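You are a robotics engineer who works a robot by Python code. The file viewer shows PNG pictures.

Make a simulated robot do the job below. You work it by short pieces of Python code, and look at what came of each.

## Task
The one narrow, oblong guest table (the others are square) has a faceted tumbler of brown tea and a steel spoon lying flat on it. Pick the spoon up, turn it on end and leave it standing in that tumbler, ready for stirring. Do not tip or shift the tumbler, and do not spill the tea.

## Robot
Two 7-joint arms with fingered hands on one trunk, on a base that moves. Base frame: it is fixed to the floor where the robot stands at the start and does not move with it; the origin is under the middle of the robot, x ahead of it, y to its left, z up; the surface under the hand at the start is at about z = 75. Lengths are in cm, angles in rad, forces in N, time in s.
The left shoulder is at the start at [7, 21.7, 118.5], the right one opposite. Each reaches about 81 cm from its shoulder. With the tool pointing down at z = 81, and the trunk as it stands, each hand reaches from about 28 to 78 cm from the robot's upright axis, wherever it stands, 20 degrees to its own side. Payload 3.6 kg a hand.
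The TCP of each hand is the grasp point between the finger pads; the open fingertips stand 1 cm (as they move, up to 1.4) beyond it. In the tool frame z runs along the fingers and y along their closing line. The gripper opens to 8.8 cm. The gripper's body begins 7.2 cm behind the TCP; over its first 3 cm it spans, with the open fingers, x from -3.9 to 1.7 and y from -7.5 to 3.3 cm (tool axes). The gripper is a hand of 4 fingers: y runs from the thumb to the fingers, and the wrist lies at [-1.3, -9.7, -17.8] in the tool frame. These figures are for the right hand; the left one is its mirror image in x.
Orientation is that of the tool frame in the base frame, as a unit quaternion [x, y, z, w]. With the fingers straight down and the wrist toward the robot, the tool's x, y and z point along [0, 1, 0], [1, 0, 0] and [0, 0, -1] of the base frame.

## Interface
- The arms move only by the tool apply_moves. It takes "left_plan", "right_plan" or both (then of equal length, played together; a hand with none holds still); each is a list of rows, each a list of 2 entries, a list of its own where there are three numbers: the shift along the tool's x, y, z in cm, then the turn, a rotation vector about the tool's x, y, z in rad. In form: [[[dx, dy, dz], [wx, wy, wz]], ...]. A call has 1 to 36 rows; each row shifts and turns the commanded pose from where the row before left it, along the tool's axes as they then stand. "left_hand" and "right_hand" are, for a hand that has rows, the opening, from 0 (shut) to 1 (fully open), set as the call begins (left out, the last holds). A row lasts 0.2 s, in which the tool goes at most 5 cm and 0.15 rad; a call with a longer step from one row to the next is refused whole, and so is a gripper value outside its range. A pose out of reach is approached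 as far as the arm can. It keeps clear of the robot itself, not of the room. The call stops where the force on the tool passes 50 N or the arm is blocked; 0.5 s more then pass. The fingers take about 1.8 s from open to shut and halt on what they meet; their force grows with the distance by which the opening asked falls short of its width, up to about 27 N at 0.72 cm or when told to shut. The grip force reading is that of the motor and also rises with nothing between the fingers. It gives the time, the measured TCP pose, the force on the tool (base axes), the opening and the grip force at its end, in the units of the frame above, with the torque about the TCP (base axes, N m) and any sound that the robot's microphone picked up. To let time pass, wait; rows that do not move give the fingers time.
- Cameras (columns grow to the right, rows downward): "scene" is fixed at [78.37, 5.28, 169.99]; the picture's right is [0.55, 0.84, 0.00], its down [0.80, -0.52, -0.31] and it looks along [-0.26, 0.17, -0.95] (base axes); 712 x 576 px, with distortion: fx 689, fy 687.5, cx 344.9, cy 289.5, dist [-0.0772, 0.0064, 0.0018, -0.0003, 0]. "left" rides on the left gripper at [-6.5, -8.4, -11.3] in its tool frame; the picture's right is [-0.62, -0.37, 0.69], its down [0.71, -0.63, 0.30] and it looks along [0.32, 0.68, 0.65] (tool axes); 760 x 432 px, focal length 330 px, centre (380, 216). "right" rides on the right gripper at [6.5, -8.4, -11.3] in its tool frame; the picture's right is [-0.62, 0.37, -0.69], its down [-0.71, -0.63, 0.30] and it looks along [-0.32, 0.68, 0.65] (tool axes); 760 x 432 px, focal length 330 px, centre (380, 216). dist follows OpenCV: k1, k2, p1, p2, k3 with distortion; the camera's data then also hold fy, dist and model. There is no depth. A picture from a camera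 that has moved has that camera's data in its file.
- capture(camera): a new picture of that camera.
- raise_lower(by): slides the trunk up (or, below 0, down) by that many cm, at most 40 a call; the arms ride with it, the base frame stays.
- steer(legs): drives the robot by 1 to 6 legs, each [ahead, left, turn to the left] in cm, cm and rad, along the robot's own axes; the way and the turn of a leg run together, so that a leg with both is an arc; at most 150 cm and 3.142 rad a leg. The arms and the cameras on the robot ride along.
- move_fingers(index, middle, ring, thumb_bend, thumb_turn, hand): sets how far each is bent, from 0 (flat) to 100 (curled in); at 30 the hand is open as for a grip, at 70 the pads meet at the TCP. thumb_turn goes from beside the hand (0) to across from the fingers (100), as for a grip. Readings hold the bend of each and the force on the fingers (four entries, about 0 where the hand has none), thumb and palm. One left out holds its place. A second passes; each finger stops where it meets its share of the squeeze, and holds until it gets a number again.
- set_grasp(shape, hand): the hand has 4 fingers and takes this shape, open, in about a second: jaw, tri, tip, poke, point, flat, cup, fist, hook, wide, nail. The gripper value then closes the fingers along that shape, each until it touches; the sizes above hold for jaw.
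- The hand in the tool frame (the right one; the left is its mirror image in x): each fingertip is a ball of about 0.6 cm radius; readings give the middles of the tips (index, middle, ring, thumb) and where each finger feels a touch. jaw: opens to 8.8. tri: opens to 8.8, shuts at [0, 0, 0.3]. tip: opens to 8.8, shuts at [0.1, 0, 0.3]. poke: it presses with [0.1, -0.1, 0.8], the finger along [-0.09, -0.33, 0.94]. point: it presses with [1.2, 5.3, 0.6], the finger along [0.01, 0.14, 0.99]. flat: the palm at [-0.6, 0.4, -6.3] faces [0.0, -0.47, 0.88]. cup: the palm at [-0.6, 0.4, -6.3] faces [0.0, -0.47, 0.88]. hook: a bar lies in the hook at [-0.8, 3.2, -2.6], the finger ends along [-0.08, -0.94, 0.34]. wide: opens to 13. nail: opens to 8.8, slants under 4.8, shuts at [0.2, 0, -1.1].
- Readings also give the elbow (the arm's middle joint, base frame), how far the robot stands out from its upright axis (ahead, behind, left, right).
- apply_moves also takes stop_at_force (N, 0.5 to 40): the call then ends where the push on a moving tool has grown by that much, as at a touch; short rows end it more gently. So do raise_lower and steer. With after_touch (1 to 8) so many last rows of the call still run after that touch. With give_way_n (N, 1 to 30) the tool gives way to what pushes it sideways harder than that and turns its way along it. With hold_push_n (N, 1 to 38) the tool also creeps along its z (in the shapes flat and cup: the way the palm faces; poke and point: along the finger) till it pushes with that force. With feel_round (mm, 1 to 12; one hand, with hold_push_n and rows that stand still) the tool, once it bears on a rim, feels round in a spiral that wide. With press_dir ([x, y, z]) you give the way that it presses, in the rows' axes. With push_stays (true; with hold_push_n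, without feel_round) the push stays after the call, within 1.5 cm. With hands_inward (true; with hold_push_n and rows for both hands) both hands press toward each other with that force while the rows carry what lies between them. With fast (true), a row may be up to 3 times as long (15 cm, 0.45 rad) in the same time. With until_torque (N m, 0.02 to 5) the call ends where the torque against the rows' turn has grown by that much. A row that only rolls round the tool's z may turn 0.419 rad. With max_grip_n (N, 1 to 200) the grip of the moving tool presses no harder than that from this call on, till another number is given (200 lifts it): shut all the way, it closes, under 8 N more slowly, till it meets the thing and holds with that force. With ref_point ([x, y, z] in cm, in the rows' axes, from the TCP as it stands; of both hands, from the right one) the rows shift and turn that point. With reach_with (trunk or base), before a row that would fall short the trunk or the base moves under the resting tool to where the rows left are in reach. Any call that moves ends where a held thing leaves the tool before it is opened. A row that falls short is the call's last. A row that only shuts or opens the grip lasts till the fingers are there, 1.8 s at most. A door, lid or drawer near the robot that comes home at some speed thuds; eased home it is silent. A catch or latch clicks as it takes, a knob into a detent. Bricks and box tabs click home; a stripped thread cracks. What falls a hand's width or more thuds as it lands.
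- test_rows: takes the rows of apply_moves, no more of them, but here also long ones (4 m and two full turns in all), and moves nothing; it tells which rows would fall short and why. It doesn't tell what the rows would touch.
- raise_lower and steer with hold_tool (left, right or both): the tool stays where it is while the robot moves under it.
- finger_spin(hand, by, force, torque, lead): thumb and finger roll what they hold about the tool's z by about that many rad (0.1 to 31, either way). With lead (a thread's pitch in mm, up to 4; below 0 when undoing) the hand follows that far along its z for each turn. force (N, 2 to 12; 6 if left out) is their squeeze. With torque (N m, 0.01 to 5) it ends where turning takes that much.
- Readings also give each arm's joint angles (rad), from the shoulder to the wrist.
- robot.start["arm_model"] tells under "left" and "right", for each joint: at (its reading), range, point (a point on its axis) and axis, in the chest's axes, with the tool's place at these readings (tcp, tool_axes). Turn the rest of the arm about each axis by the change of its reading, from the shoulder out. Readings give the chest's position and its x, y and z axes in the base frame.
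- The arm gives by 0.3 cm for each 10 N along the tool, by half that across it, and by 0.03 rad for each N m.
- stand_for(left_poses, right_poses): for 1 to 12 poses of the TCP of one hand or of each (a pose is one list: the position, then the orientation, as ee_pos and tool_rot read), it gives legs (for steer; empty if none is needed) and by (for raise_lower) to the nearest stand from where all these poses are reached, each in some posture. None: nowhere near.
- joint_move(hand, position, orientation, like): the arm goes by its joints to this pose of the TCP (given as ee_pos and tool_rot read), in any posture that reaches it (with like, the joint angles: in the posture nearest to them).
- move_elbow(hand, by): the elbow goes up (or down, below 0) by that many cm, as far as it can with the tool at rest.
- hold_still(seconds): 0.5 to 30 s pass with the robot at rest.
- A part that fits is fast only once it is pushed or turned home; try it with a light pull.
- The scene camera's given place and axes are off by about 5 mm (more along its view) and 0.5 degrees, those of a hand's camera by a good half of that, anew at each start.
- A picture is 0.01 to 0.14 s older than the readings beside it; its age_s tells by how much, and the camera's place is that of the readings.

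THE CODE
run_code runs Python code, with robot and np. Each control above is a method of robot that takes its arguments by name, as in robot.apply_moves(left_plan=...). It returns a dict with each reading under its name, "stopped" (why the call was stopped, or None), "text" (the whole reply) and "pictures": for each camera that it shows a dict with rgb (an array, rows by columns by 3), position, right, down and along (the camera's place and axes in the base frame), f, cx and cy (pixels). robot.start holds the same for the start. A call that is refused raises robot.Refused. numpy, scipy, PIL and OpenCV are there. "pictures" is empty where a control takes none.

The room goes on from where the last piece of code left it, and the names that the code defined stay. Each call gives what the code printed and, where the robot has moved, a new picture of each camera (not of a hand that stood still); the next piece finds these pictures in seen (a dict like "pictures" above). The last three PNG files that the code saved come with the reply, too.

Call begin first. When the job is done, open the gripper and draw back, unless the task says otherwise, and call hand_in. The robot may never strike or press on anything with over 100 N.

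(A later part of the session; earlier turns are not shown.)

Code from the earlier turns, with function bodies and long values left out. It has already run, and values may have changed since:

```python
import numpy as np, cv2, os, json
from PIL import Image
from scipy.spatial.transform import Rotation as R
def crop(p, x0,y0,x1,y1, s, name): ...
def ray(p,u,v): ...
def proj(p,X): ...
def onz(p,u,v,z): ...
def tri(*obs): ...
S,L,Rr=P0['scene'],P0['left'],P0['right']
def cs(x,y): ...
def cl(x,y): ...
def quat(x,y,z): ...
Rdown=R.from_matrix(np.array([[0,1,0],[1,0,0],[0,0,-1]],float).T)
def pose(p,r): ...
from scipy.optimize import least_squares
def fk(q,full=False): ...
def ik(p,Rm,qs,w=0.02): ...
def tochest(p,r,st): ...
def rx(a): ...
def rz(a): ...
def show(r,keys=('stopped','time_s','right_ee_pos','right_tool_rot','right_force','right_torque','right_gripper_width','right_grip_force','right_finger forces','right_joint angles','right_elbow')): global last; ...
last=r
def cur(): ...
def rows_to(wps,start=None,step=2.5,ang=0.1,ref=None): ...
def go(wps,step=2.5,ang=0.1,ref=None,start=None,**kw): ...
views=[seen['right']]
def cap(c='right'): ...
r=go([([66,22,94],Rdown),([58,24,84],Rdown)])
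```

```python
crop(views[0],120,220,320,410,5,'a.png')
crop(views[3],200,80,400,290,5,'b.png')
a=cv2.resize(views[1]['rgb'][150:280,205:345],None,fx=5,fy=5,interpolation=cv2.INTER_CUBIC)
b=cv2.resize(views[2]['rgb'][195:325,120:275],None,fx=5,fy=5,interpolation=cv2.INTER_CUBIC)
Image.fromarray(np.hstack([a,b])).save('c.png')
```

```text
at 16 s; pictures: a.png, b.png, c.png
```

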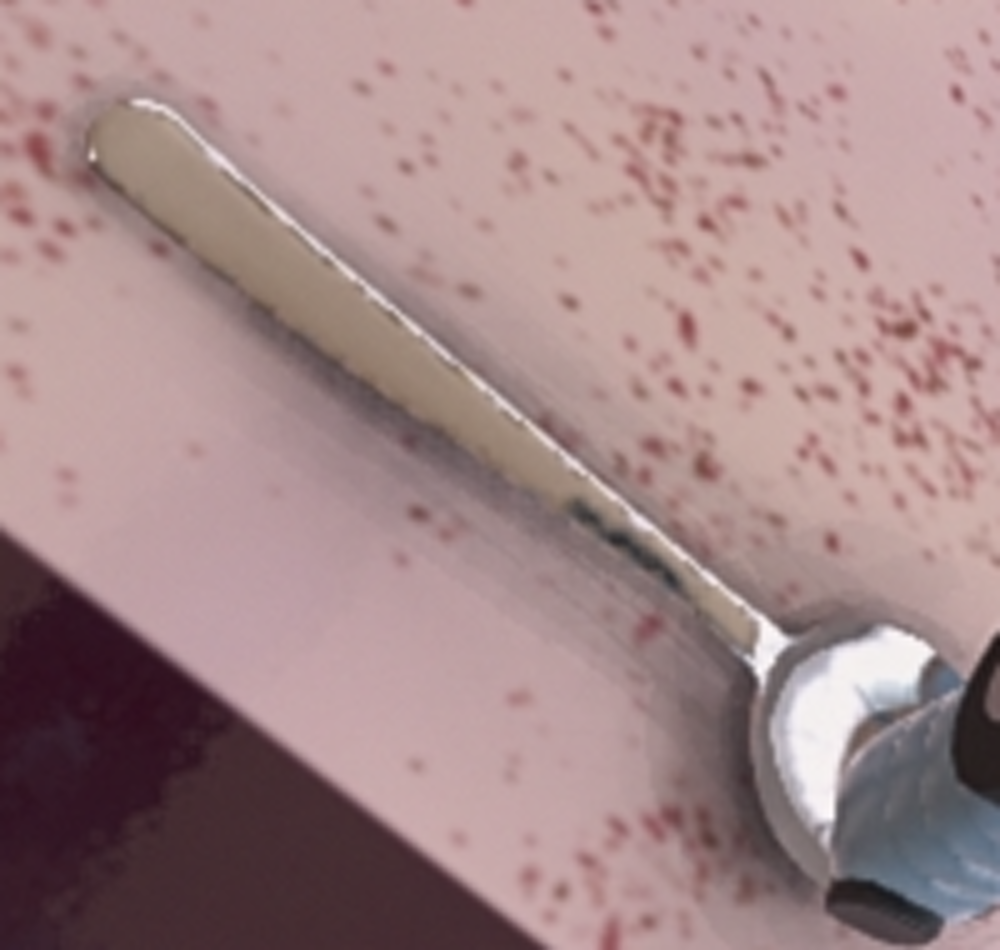

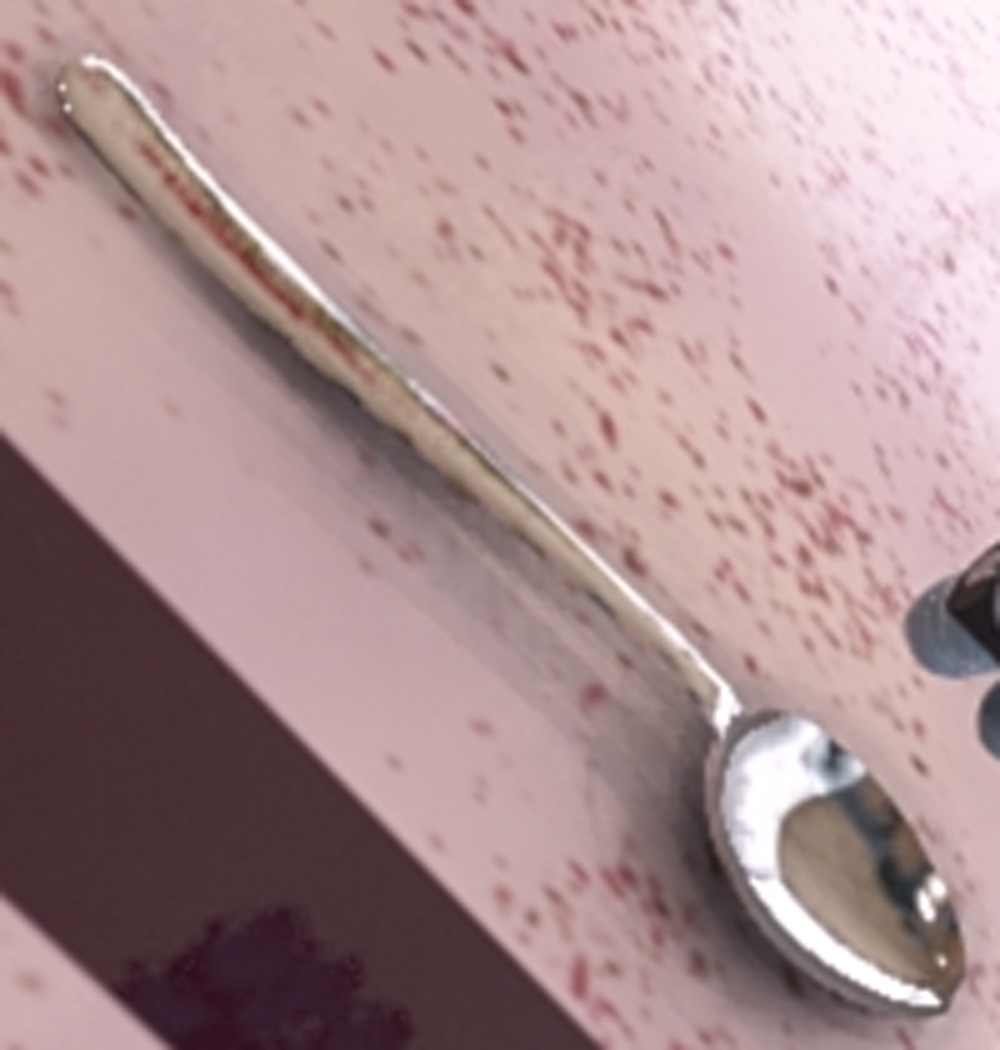

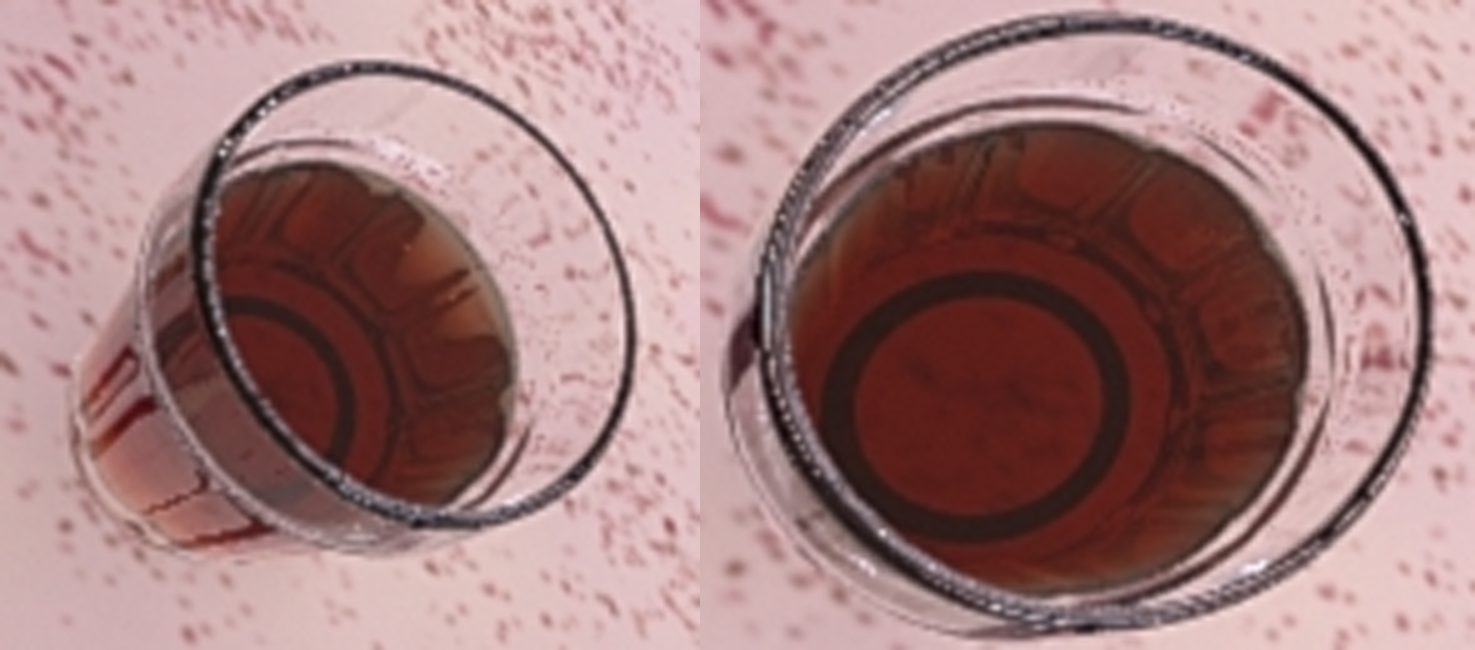

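```python
def c0(x,y): return (views[0],120+x/5-.4,220+y/5-.4)
def c3(x,y): return (views[3],200+x/5-.4,80+y/5-.4)
def c1(x,y): return (views[1],205+x/5-.4,150+y/5-.4)
def c2(x,y): return (views[2],120+(x-700)/5-.4,195+y/5-.4)
print('table specks')
for a,b in [((686,325),(607,428)),((648,628),(594,692)),((418,513),(378,527)),((568,300),(503,372)),((38,150),(12,90)),((704,464),(632,560))]:
    print(tri(c0(*a),c3(*b)))
print('end',tri(c0(103,117),c3(70,68),cs(688,117)), tri(c0(103,117),c3(70,68)))
print('neck',tri(c0(768,652),c3(728,708),(views[1],106,248)))
print('tip',tri(c3(945,1003),(views[1],173,302)))
rim=[c1(*p) for p in [(370,67),(520,140),(610,250),(632,340),(580,470),(460,520),(340,480),(240,370),(203,240),(225,150),(290,85)]]+[c2(*p) for p in [(1110,20),(1280,70),(1400,210),(1425,320),(1380,480),(1260,585),(1100,620),(950,590),(830,480),(770,320),(810,170),(930,60)]]
def fitc(obs,x0):
    f=lambda x:[np.linalg.norm(onz(p,u,v,x[2])[:2]-x[:2])-x[3] for p,u,v in obs]
    s=least_squares(f,x0); return s.x.round(2),np.abs(s.fun).max().round(2)
print('rim',fitc(rim,[74.5,16.5,84,4]))
tea=[c1(*p) for p in [(310,162),(420,205),(500,300),(515,380),(480,470),(230,180)]]+[c2(*p) for p in [(1050,123),(1200,170),(1295,300),(1300,400),(1220,530),(1080,592),(900,160),(810,260)]]
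print('tea',fitc(tea,[74.5,16.5,81,3.5]))
ring=[c1(*p) for p in [(240,303),(310,335),(347,410),(335,460)]]+[c2(*p) for p in [(985,283),(1085,320),(1115,400),(1070,490),(960,530),(860,480),(840,400),(890,315)]]
print('ring',fitc(ring,[74.5,16.5,76,2]))
# handle edges: far (bright) edge in both views
e0=[(165,112),(250,190),(340,265),(430,340),(520,418),(600,487),(680,555),(755,615)]
e3=[(115,72),(165,135),(220,200),(280,262),(345,325),(420,388),(500,468),(580,550),(660,628),(715,680)]
n0=[(100,175),(190,250),(280,320),(370,385),(470,455),(570,520),(660,590),(745,655)]
n3=[(70,118),(140,195),(215,278),(300,350),(400,430),(500,515),(600,600),(700,690)]
def match(ea,eb):
    eb=np.array(eb,float); t=np.linspace(0,len(eb)-1,400); E=np.stack([np.interp(t,range(len(eb)),eb[:,k]) for k in (0,1)],1)
    for a in ea:
        best=min((tri(c0(*a),c3(*e)) for e in E),key=lambda z:z[1][0]); print('  ',best)
print('far');match(e0,e3);print('near');match(n0,n3)
```

```text
table specks
(array([69.63, 27.39, 74.64]), [0.05, 0.05])
(array([65.34, 24.77, 74.85]), [0.03, 0.03])
(array([64.65, 28.84, 74.74]), [0.03, 0.03])
(array([68.58, 29.25, 74.75]), [0.07, 0.07])
(array([65.38, 36.3 , 74.69]), [0.06, 0.06])
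(array([67.98, 25.61, 74.66]), [0.04, 0.04])
end (array([65.86, 36.06, 75.47]), [0.14, 0.13, 0.1]) (array([66.17, 36.11, 74.96]), [0.04, 0.04])
neck (array([65.74, 23.41, 76.5 ]), [0.06, 0.07, 0.07])
tip (array([65.65, 16.97, 75.78]), [0.25, 0.25])
rim (array([74.61, 16.57, 84.6 ,  3.96]), np.float64(0.26))
tea (array([74.61, 16.6 , 81.67,  3.39]), np.float64(0.08))
ring (array([74.44, 16.63, 78.14,  1.92]), np.float64(0.05))
far
   (array([66.76, 35.66, 74.91]), [0.0, 0.0])
   (array([66.7 , 34.05, 74.81]), [0.01, 0.01])
   (array([66.67, 32.33, 74.86]), [0.0, 0.0])
   (array([66.52, 30.61, 75.25]), [0.01, 0.01])
   (array([66.33, 28.82, 75.67]), [0.0, 0.0])
   (array([66.22, 27.17, 75.88]), [0.0, 0.0])
   (array([66.11, 25.5 , 76.12]), [0.0, 0.0])
   (array([66.05, 23.94, 76.34]), [0.0, 0.0])
near
   (array([65.52, 35.53, 75.03]), [0.02, 0.02])
   (array([65.47, 33.97, 75.03]), [0.0, 0.0])
   (array([65.47, 32.39, 75.06]), [0.0, 0.0])
   (array([65.44, 30.82, 75.42]), [0.0, 0.0])
   (array([65.42, 29.07, 75.82]), [0.01, 0.01])
   (array([65.53, 27.26, 76.01]), [0.0, 0.0])
   (array([65.43, 25.54, 76.44]), [0.0, 0.0])
   (array([65.35, 23.93, 76.77]), [0.05, 0.05])
at 16 s; pictures: none, as the robot has not moved
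```

```python
Rg=rz(-0.03)*Rdown
r=go([([60,28,86],Rdown),([66,31.8,82],Rg)])
r=robot.set_grasp(shape='nail',hand='right'); show(r,('right_gripper_width','right_fingertips','right_bend'))
Z=[[[0,0,0],[0,0,0]]]
for o in (0.5,0.14,0.0,0.3):
    r=robot.apply_moves(right_plan=Z*2,right_hand=o); print(o); show(r,('right_gripper_width','right_fingertips','right_bend','right_grip_force'))
```

```text
stopped : None
time_s : 17.8
right_ee_pos : [66.03, 31.9, 81.9]
right_tool_rot : [0.717, 0.697, -0.001, -0.003]
right_force : [0.4, -0.2, -1.2]
right_torque : [0.01, -0.02, 0.02]
right_gripper_width : 8.74
right_grip_force : 0.1
right_finger forces : [0.0, 0.0, 0.0, 0.0, 0.0, 0.0]
right_joint angles : [1.189, 0.532, -1.269, 1.454, -2.539, 1.538, -1.709]
right_elbow : [48.57, -0.55, 98.9]
right_gripper_width : 8.58
right_fingertips : [[-0.02, 4.81, 0.17], [-0.83, -0.36, -3.42], [-2.11, -0.59, -4.27], [0.02, -5.01, 0.05]]
right_bend : [31.0, 90.0, 93.0, 33.0, 97.0]
0.5
right_gripper_width : 4.34
right_fingertips : [[0.05, 2.78, -1.05], [-0.82, -0.28, -3.91], [-2.12, -0.65, -4.69], [-0.07, -2.92, -1.09]]
right_bend : [57.0, 93.0, 95.0, 38.0, 100.0]
right_grip_force : 0.0
0.14
right_gripper_width : 1.13
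right_fingertips : [[0.22, 1.23, -1.0], [-0.82, -0.28, -3.91], [-2.12, -0.65, -4.69], [0.19, -1.24, -1.23]]
right_bend : [72.0, 93.0, 95.0, 50.0, 100.0]
right_grip_force : 0.1
0.0
right_gripper_width : 0.0
right_fingertips : [[0.37, 0.13, -1.09], [-0.58, -0.29, -4.07], [-2.13, -0.6, -4.89], [0.19, -0.51, -1.27]]
right_bend : [76.0, 94.0, 96.0, 55.0, 100.0]
right_grip_force : 26.8
0.3
right_gripper_width : 2.58
right_fingertips : [[0.23, 1.98, -1.11], [-0.67, -0.36, -3.93], [-2.13, -0.49, -4.68], [0.1, -1.97, -1.03]]
right_bend : [70.0, 93.0, 95.0, 50.0, 100.0]
right_grip_force : 0.1
at 25 s; pictures: scene, right
```

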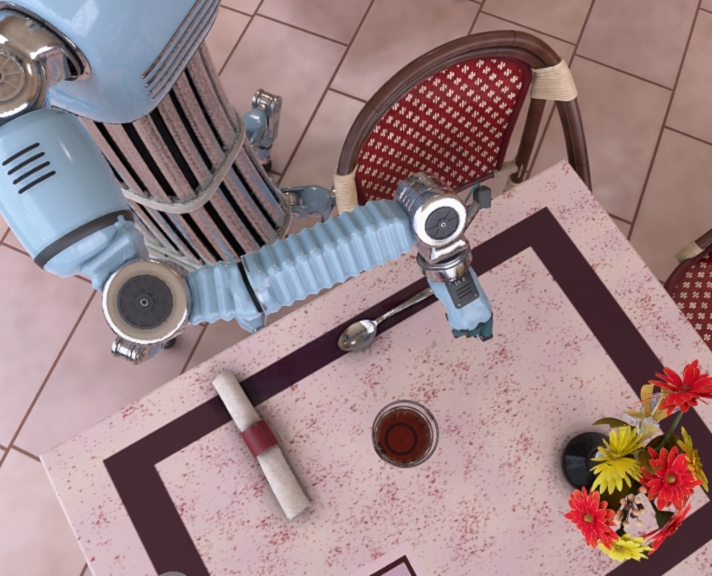

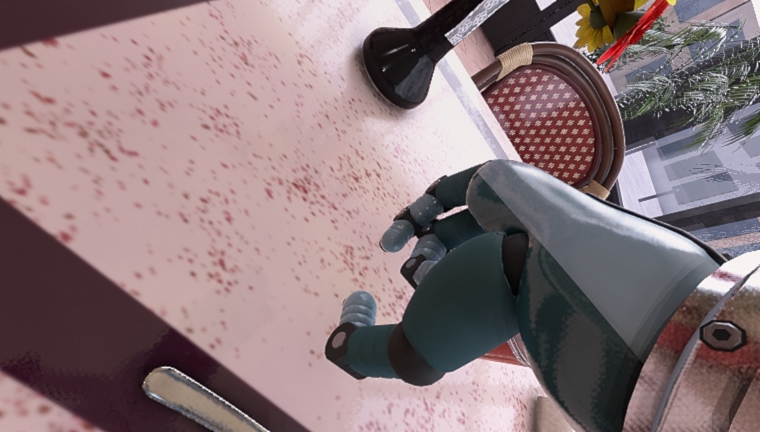

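```python
s1=seen['scene']
r=go([([60,27,88],Rg)]); va=cap()
robot.hold_still(seconds=2)
r=go([([53,25,85],Rg)]); vb=cap(); s2=cap('scene')
Image.fromarray(va['rgb']).save('a.png')
Image.fromarray(np.hstack([cv2.resize(s['rgb'][260:480,320:500],None,fx=3,fy=3,interpolation=cv2.INTER_CUBIC) for s in (S,s1,s2)])).save('b.png')
```

```text
stopped : None
time_s : 26.5
right_ee_pos : [59.88, 27.2, 87.87]
right_tool_rot : [0.718, 0.697, -0.001, 0.0]
right_force : [1.0, 0.6, -0.6]
right_torque : [-0.01, -0.04, 0.01]
right_gripper_width : 2.6
right_grip_force : 0.1
right_finger forces : [0.0, 0.0, 0.0, 0.0, 0.1, 0.0]
right_joint angles : [1.248, 0.735, -1.257, 1.869, -2.428, 1.751, -1.597]
right_elbow : [49.15, -5.94, 101.19]
stopped : None
time_s : 29.9
right_ee_pos : [53.17, 25.0, 85.13]
right_tool_rot : [0.718, 0.696, 0.001, 0.002]
right_force : [-0.7, -0.8, -0.2]
right_torque : [0.01, 0.02, -0.04]
right_gripper_width : 2.6
right_grip_force : 0.1
right_finger forces : [0.1, 0.0, 0.0, 0.0, 0.0, 0.0]
right_joint angles : [1.229, 0.808, -1.363, 2.119, -2.435, 1.81, -1.395]
right_elbow : [48.85, -7.64, 100.58]
at 30 s; pictures: scene, right, a.png, b.png
```

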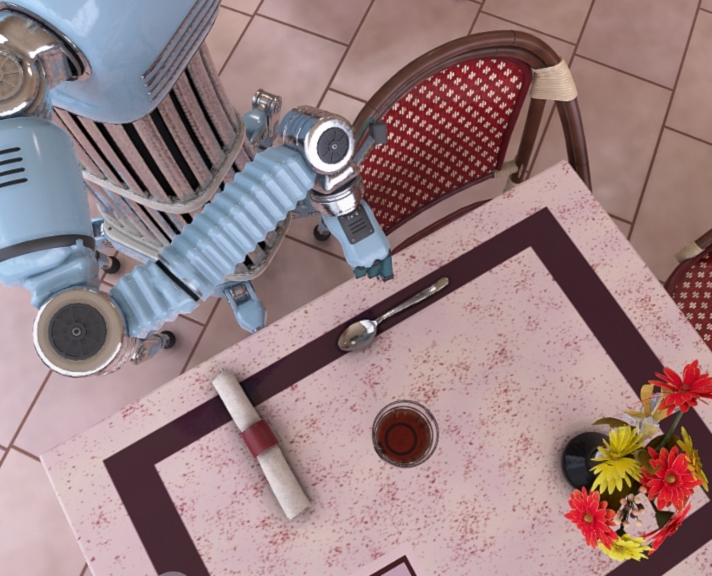

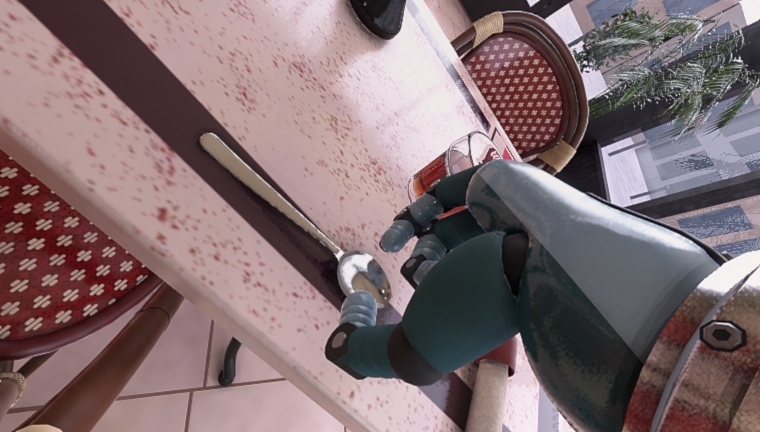

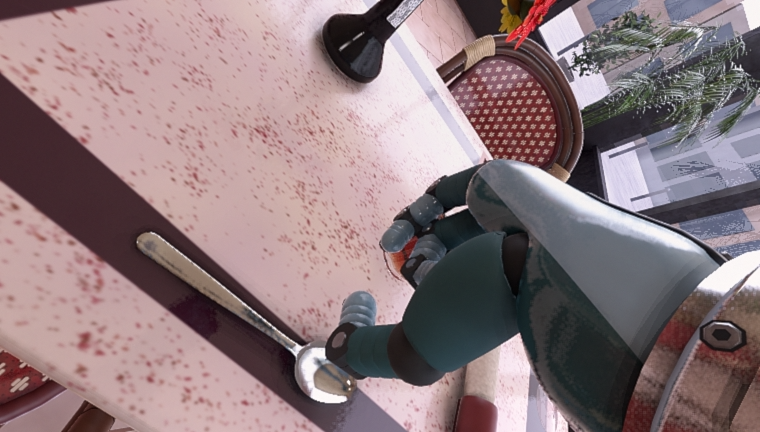

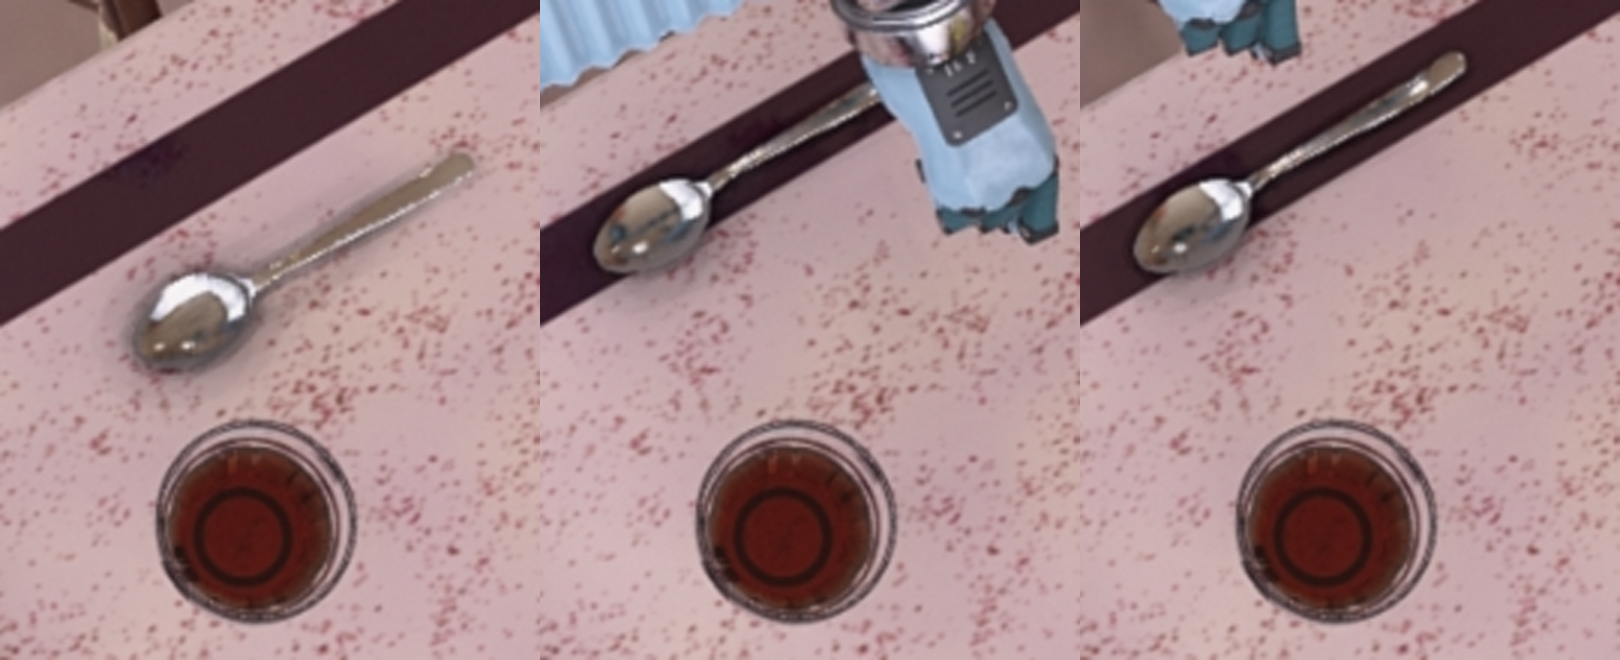

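```python
print('end',tri((va,139,237),(vb,201,136)), tri((va,139,237),(vb,201,136),(s2,448,280)))
print('neck',tri((va,298,350),(vb,339,254)), tri((va,298,350),(vb,339,254),(s2,376.5,322)))
def ortho(p,z,x0,x1,y0,y1,s=40):
    xs=np.arange(x1,x0,-1/s); ys=np.arange(y1,y0,-1/s)
    Y,X=np.meshgrid(ys,xs); uv=proj(p,np.stack([X.ravel(),Y.ravel(),np.full(X.size,z)],1)).astype('f4')
    im=cv2.remap(p['rgb'],uv[:,0].reshape(X.shape),uv[:,1].reshape(X.shape),cv2.INTER_CUBIC)
    for x in range(int(x0)+1,int(x1)):
        k=int((x1-x)*s); cv2.line(im,(0,k),(im.shape[1],k),(0,255,0),1); cv2.putText(im,str(x),(2,k-2),0,.4,(255,255,0))
    for y in range(int(y0)+1,int(y1)):
        k=int((y1-y)*s); cv2.line(im,(k,0),(k,8),(0,255,0),1); cv2.putText(im,str(y),(k-8,20),0,.4,(255,255,0))
    return im
Image.fromarray(np.vstack([ortho(p,75.15,57,63,15,38) for p in (va,vb,s2)])).save('a.png')
p,rr=cur(); im=cv2.resize(vb['rgb'][190:400,310:470],None,fx=4,fy=4,interpolation=cv2.INTER_CUBIC)
for t in last['right_fingertips']:
    u,v=proj(vb,p+rr.apply(t))[0]; d=np.dot(p+rr.apply(t)-vb['position'],vb['along'])
    cv2.circle(im,(int((u-310+.4)*4),int((v-190+.4)*4)),int(4*330*.6/d),(255,255,0),1)
Image.fromarray(im).save('b.png')
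```

```text
end (array([59.33, 35.31, 75.56]), [0.03, 0.03]) (array([59.39, 35.39, 75.49]), [0.11, 0.04, 0.14])
neck (array([59.42, 22.79, 76.82]), [0.01, 0.01]) (array([59.3 , 22.94, 77.08]), [0.04, 0.07, 0.06])
at 30 s; pictures: a.png, b.png
```

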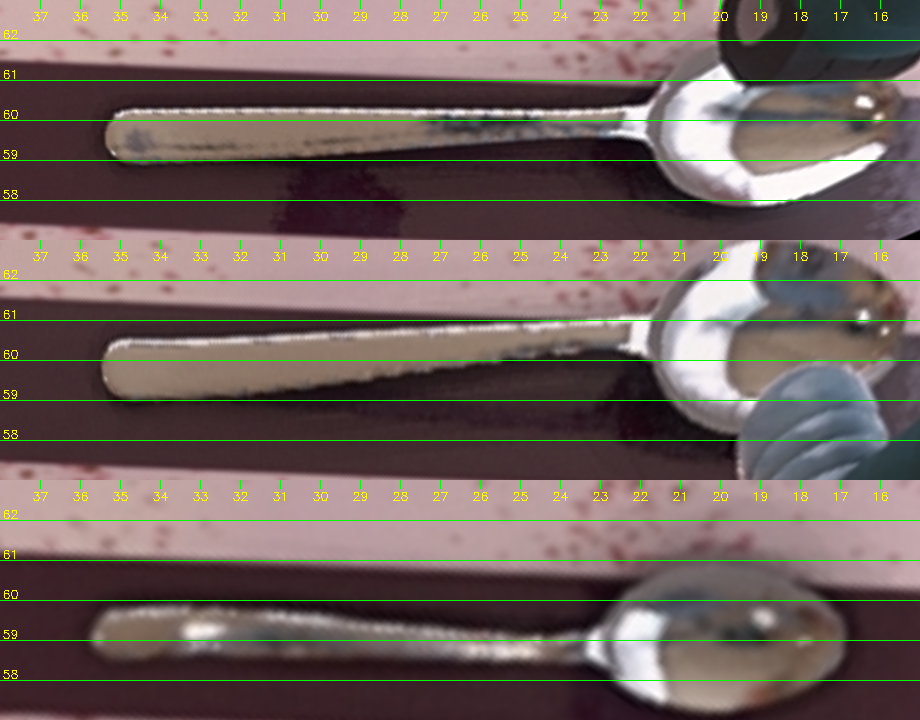

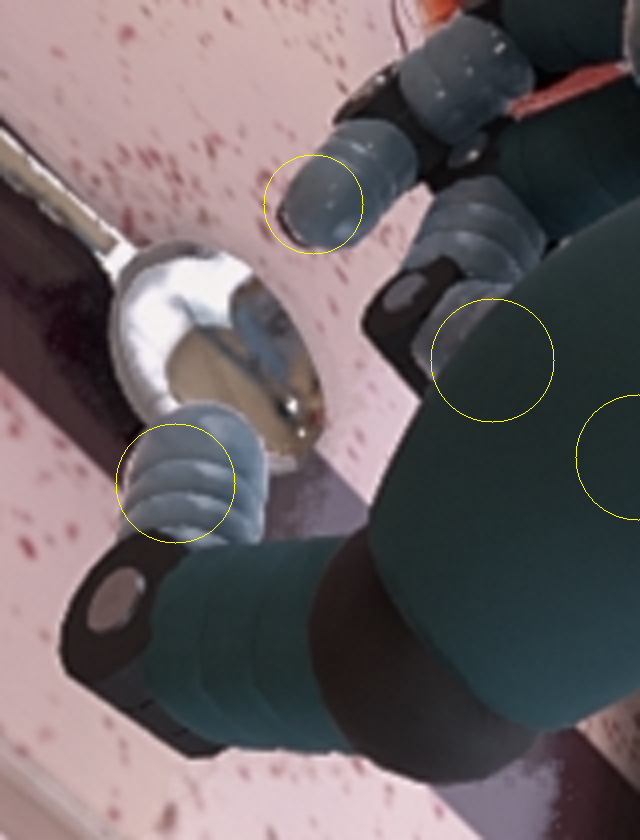

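```python
r=go([([59.3,30.8,81],Rdown)])
r=go([([59.3,30.8,76.2],Rdown)],step=1.0,stop_at_force=4)
print(r['right_fingertips'])
v=cap(); crop(v,230,130,500,400,4,'a.png')
```

```text
stopped : None
time_s : 31.3
right_ee_pos : [59.04, 30.58, 80.84]
right_tool_rot : [0.706, 0.708, 0.001, 0.0]
right_force : [-0.2, 0.5, 0.0]
right_torque : [-0.01, 0.03, -0.03]
right_gripper_width : 2.6
right_grip_force : 0.0
right_finger forces : [0.1, 0.1, 0.0, 0.0, 0.1, 0.0]
right_joint angles : [1.227, 0.627, -1.419, 1.742, -2.499, 1.611, -1.51]
right_elbow : [49.03, -3.2, 99.66]
stopped : None
time_s : 33.6
right_ee_pos : [59.49, 31.02, 76.37]
right_tool_rot : [0.706, 0.708, 0.001, 0.0]
right_force : [0.4, 0.3, -0.7]
right_torque : [0.04, 0.0, 0.03]
right_gripper_width : 2.6
right_grip_force : 0.0
right_finger forces : [0.0, 0.0, 0.0, 0.0, 0.1, 0.0]
right_joint angles : [1.171, 0.595, -1.47, 1.663, -2.559, 1.524, -1.478]
right_elbow : [48.61, -2.19, 98.18]
[[0.23, 1.98, -1.11], [-0.67, -0.36, -3.93], [-2.13, -0.49, -4.68], [0.1, -1.97, -1.03]]
at 34 s; pictures: scene, right, a.png
```

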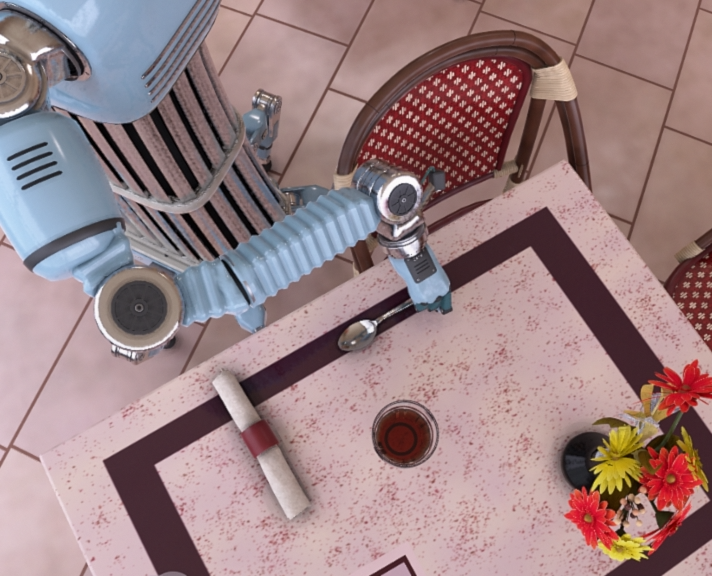

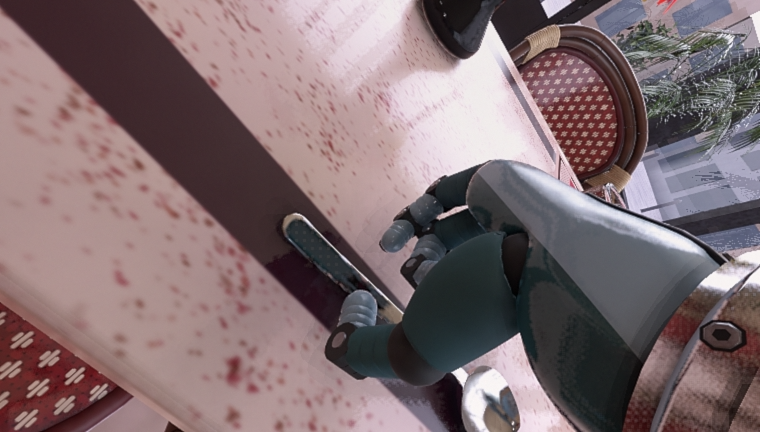

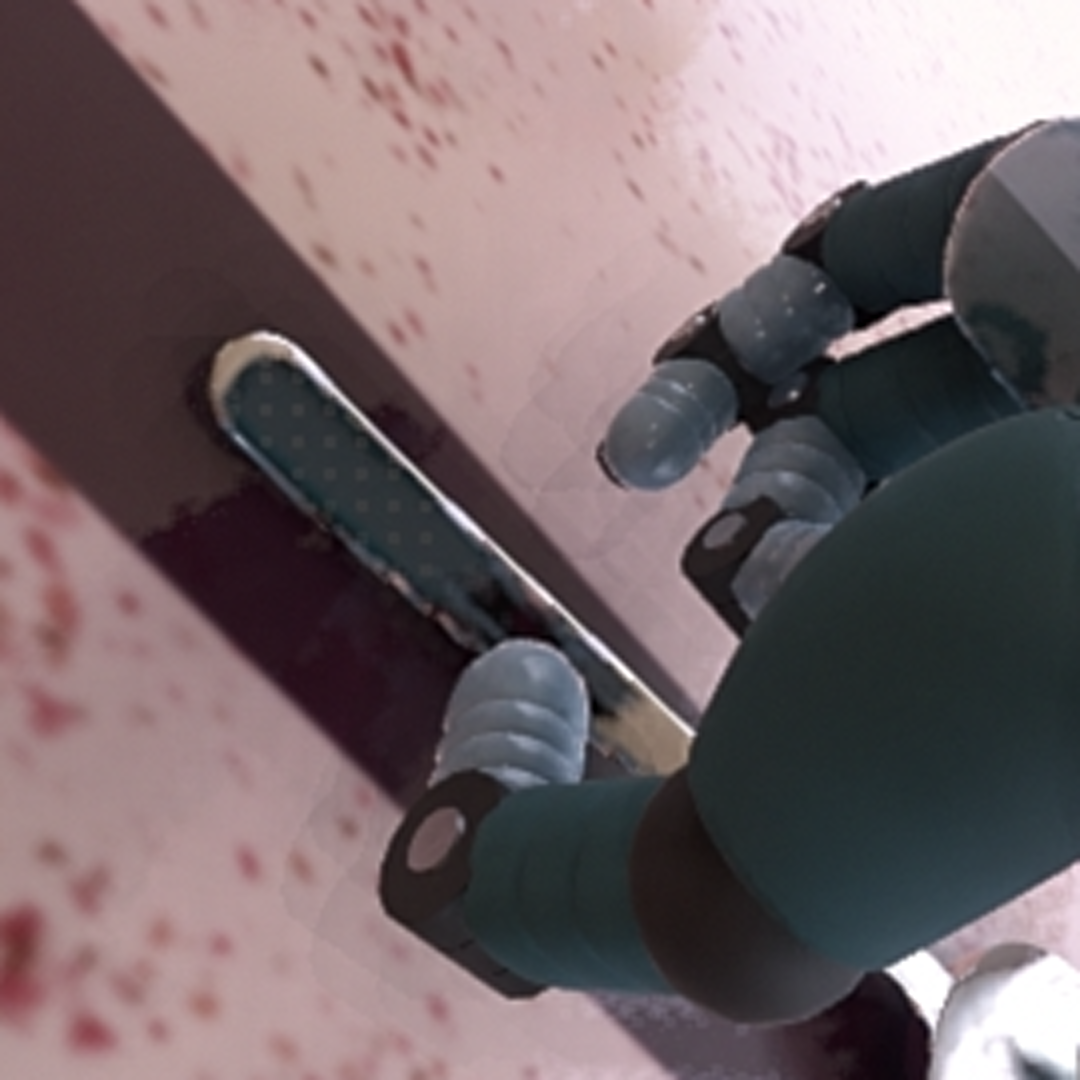

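```python
print([onz(v,230+x/4-.4,130+y/4-.4,75.3).round(2) for x,y in [(300,350),(225,430),(450,505),(370,570)]])
r=robot.apply_moves(right_plan=[[[0,-0.1,0.5],[0,0,0]],[[0,0,0.5],[0,0,0]]]+[[[0,0,0.15],[0,0,0]]]*12,stop_at_force=2.5); show(r)
print(r['right_fingertips'])
v=cap(); crop(v,230,130,500,400,4,'a.png')
```

```text
[array([60.38, 34.72, 75.3 ]), array([58.92, 34.79, 75.3 ]), array([60.37, 32.06, 75.3 ]), array([58.93, 32.48, 75.3 ])]
stopped : stopped in row 10 (right hand): the force on the tool changed by as much as was asked; the commanded pose now lies on the row's line, as far along as the tool got
time_s : 36.2
right_ee_pos : [59.47, 31.07, 74.52]
right_tool_rot : [0.706, 0.708, 0.001, 0.0]
right_force : [0.1, 0.5, 0.6]
right_torque : [0.02, -0.03, 0.02]
right_gripper_width : 2.61
right_grip_force : 0.0
right_finger forces : [0.1, 0.1, 0.0, 0.0, 0.1, 0.1]
right_joint angles : [1.148, 0.585, -1.491, 1.635, -2.581, 1.491, -1.463]
right_elbow : [48.38, -2.06, 97.21]
[[0.23, 1.98, -1.11], [-0.67, -0.36, -3.93], [-2.13, -0.49, -4.68], [0.1, -1.97, -1.03]]
at 36 s; pictures: scene, right, a.png
```

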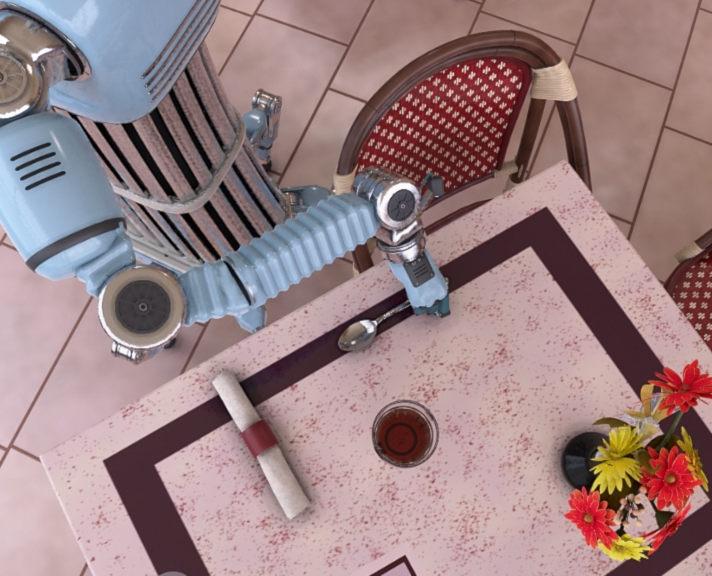

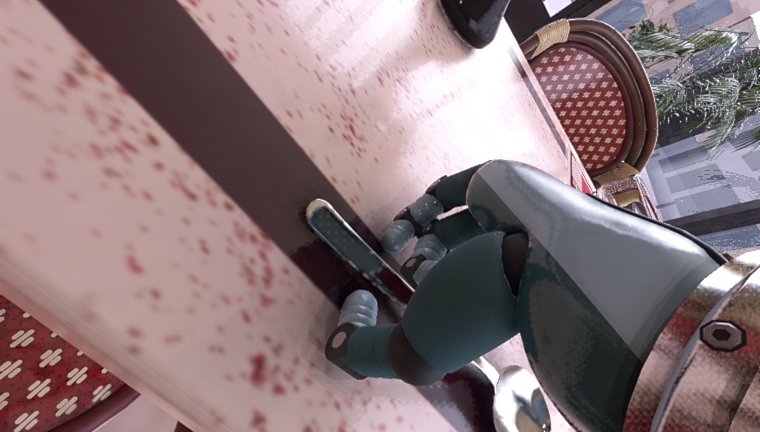

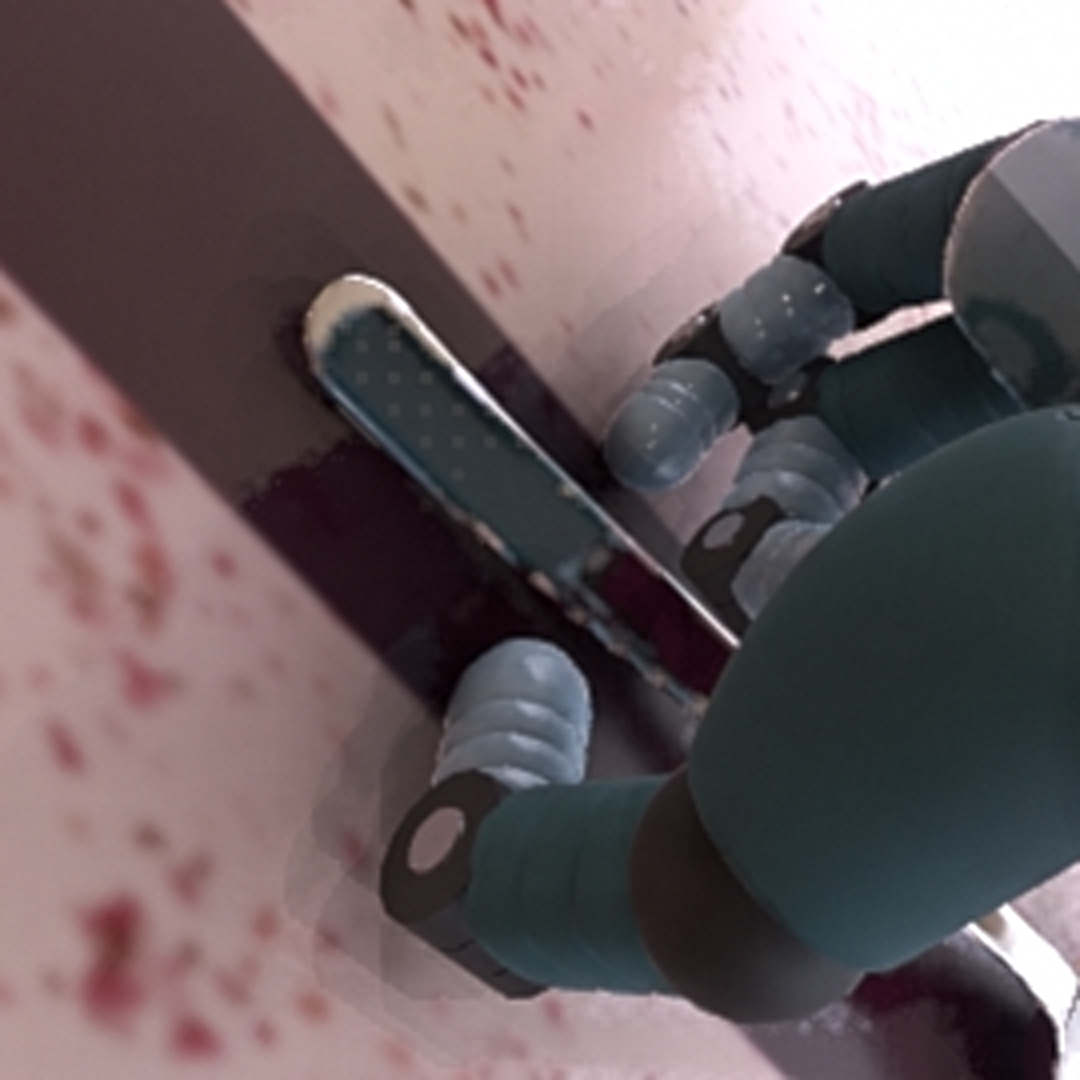

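```python
r=robot.apply_moves(right_plan=Z*5,hold_push_n=3); show(r,('stopped','right_ee_pos','right_force'))
r=robot.apply_moves(right_plan=Z*10,right_hand=0,hold_push_n=3,max_grip_n=6); print(r['text']); last=r
v=cap(); crop(v,230,130,500,400,4,'a.png')
```

```text
stopped : None
right_ee_pos : [59.48, 31.09, 74.51]
right_force : [0.2, -1.6, 3.7]
time_s: 39.6
left_ee_pos: [27.52, 59.53, 99.55]
left_tool_rot: [0.489, 0.872, 0.0, 0.0]
left_force: [0.4, -0.5, 0.0]
left_mean force: [-0.06, -0.01, 0.02]
left_torque: [0.02, -0.02, -0.01]
left_gripper_width: 8.77
left_grip_force: 0.0
left_shape: jaw
left_bend: [30.0, 30.0, 30.0, 30.0, 97.0]
left_finger forces: [0.1, 0.0, 0.0, 0.0, 0.0, 0.0]
left_fingertips: [[-0.41, 4.83, 0.28], [0.92, 5.08, 0.32], [2.35, 4.96, -0.02], [0.1, -5.0, 0.08]]
left_joint angles: [0.489, 1.452, -0.106, 2.283, 1.307, -1.45, 0.724]
left_elbow: [-11.49, 59.59, 105.52]
right_ee_pos: [59.39, 31.01, 74.42]
right_tool_rot: [0.707, 0.708, 0.002, 0.0]
right_force: [-0.2, -0.7, 3.4]
right_mean force: [0.33, -0.16, 3.06]
right_torque: [0.03, 0.02, 0.0]
right_gripper_width: 0.71
right_grip_force: 5.7
right_shape: nail
right_bend: [75.0, 99.0, 100.0, 50.0, 100.0]
right_finger forces: [7.0, 0.0, 0.0, 0.0, 5.4, 0.0]
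right_fingertips: [[0.3, 0.74, -1.11], [-0.65, -0.34, -4.74], [-2.16, -0.46, -5.34], [0.16, -1.23, -1.21]]
right_touch: [[0.41, 0.47, -0.95], -, -, [0.19, -0.79, -0.9]]
right_joint angles: [1.148, 0.583, -1.491, 1.632, -2.585, 1.487, -1.461]
right_elbow: [48.38, -2.06, 97.21]
right joints allow a turn about the tool's z of: [1.745, -1.222]
trunk travel left (down, up): [-56.4, 37.6]
robot x, y, heading: [4.75, 11.87, 0.547]
stands out: [60.8, 31.8, 56.3, 41.2]
chest position: [4.74, 11.8, 107.46]
chest axes: [[0.8523, 0.523, 0.0006], [-0.523, 0.8523, 0.0], [-0.0005, -0.0003, 1.0]]
at 40 s; pictures: scene, right, a.png
```

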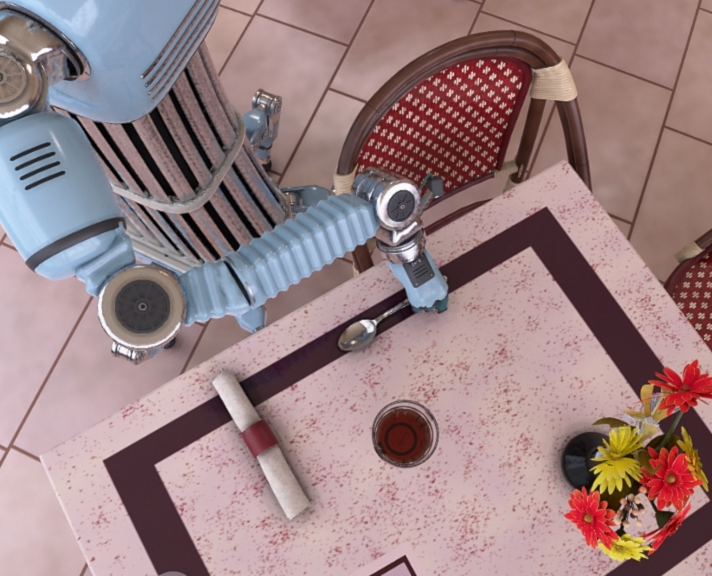

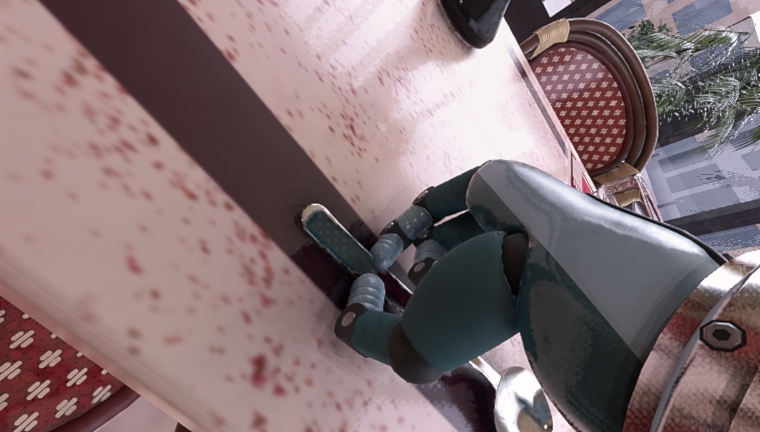

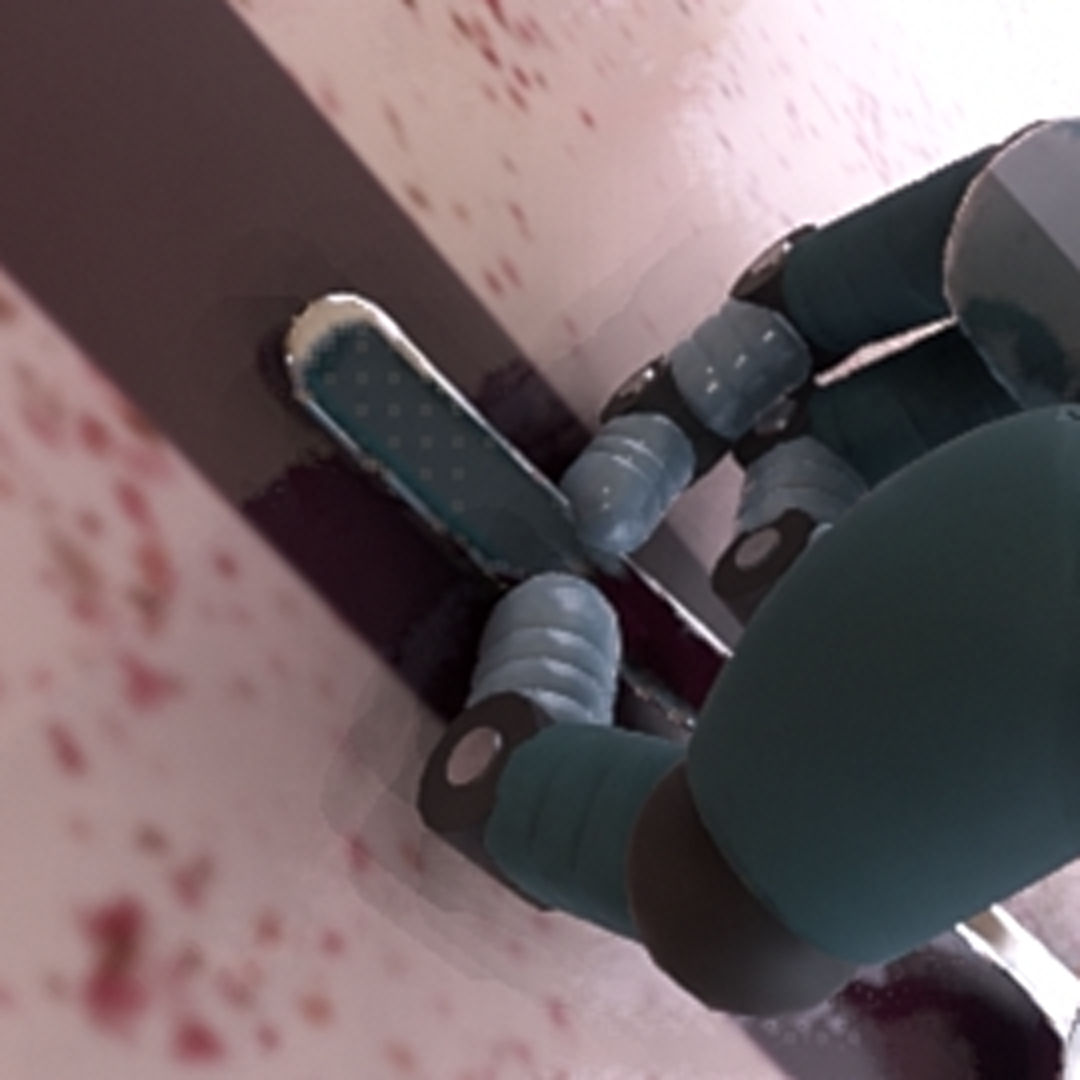

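```python
K=('stopped','right_ee_pos','right_force','right_torque','right_gripper_width','right_grip_force','right_finger forces','right_fingertips','right_touch')
vgrip=v; pgrip=cur()
r=robot.apply_moves(right_plan=[[[0,0,-0.4],[0,0,0]]]*6+Z*2,max_grip_n=8); show(r,K)
v=cap(); crop(v,280,160,580,432,4,'a.png')
```

```text
stopped : None
right_ee_pos : [59.35, 31.16, 76.78]
right_force : [-0.8, -0.6, -0.4]
right_torque : [0.02, 0.01, 0.01]
right_gripper_width : 0.07
right_grip_force : 8.2
right_finger forces : [5.0, 0.1, 0.1, 0.0, 6.3, 0.1]
right_fingertips : [[0.36, 0.36, -1.15], [-0.67, -0.23, -4.93], [-2.1, -0.31, -5.47], [0.21, -0.8, -1.22]]
right_touch : [[0.28, -0.12, -1.22], None, None, [0.28, -0.39, -0.97]]
at 41 s; pictures: scene, right, a.png
```

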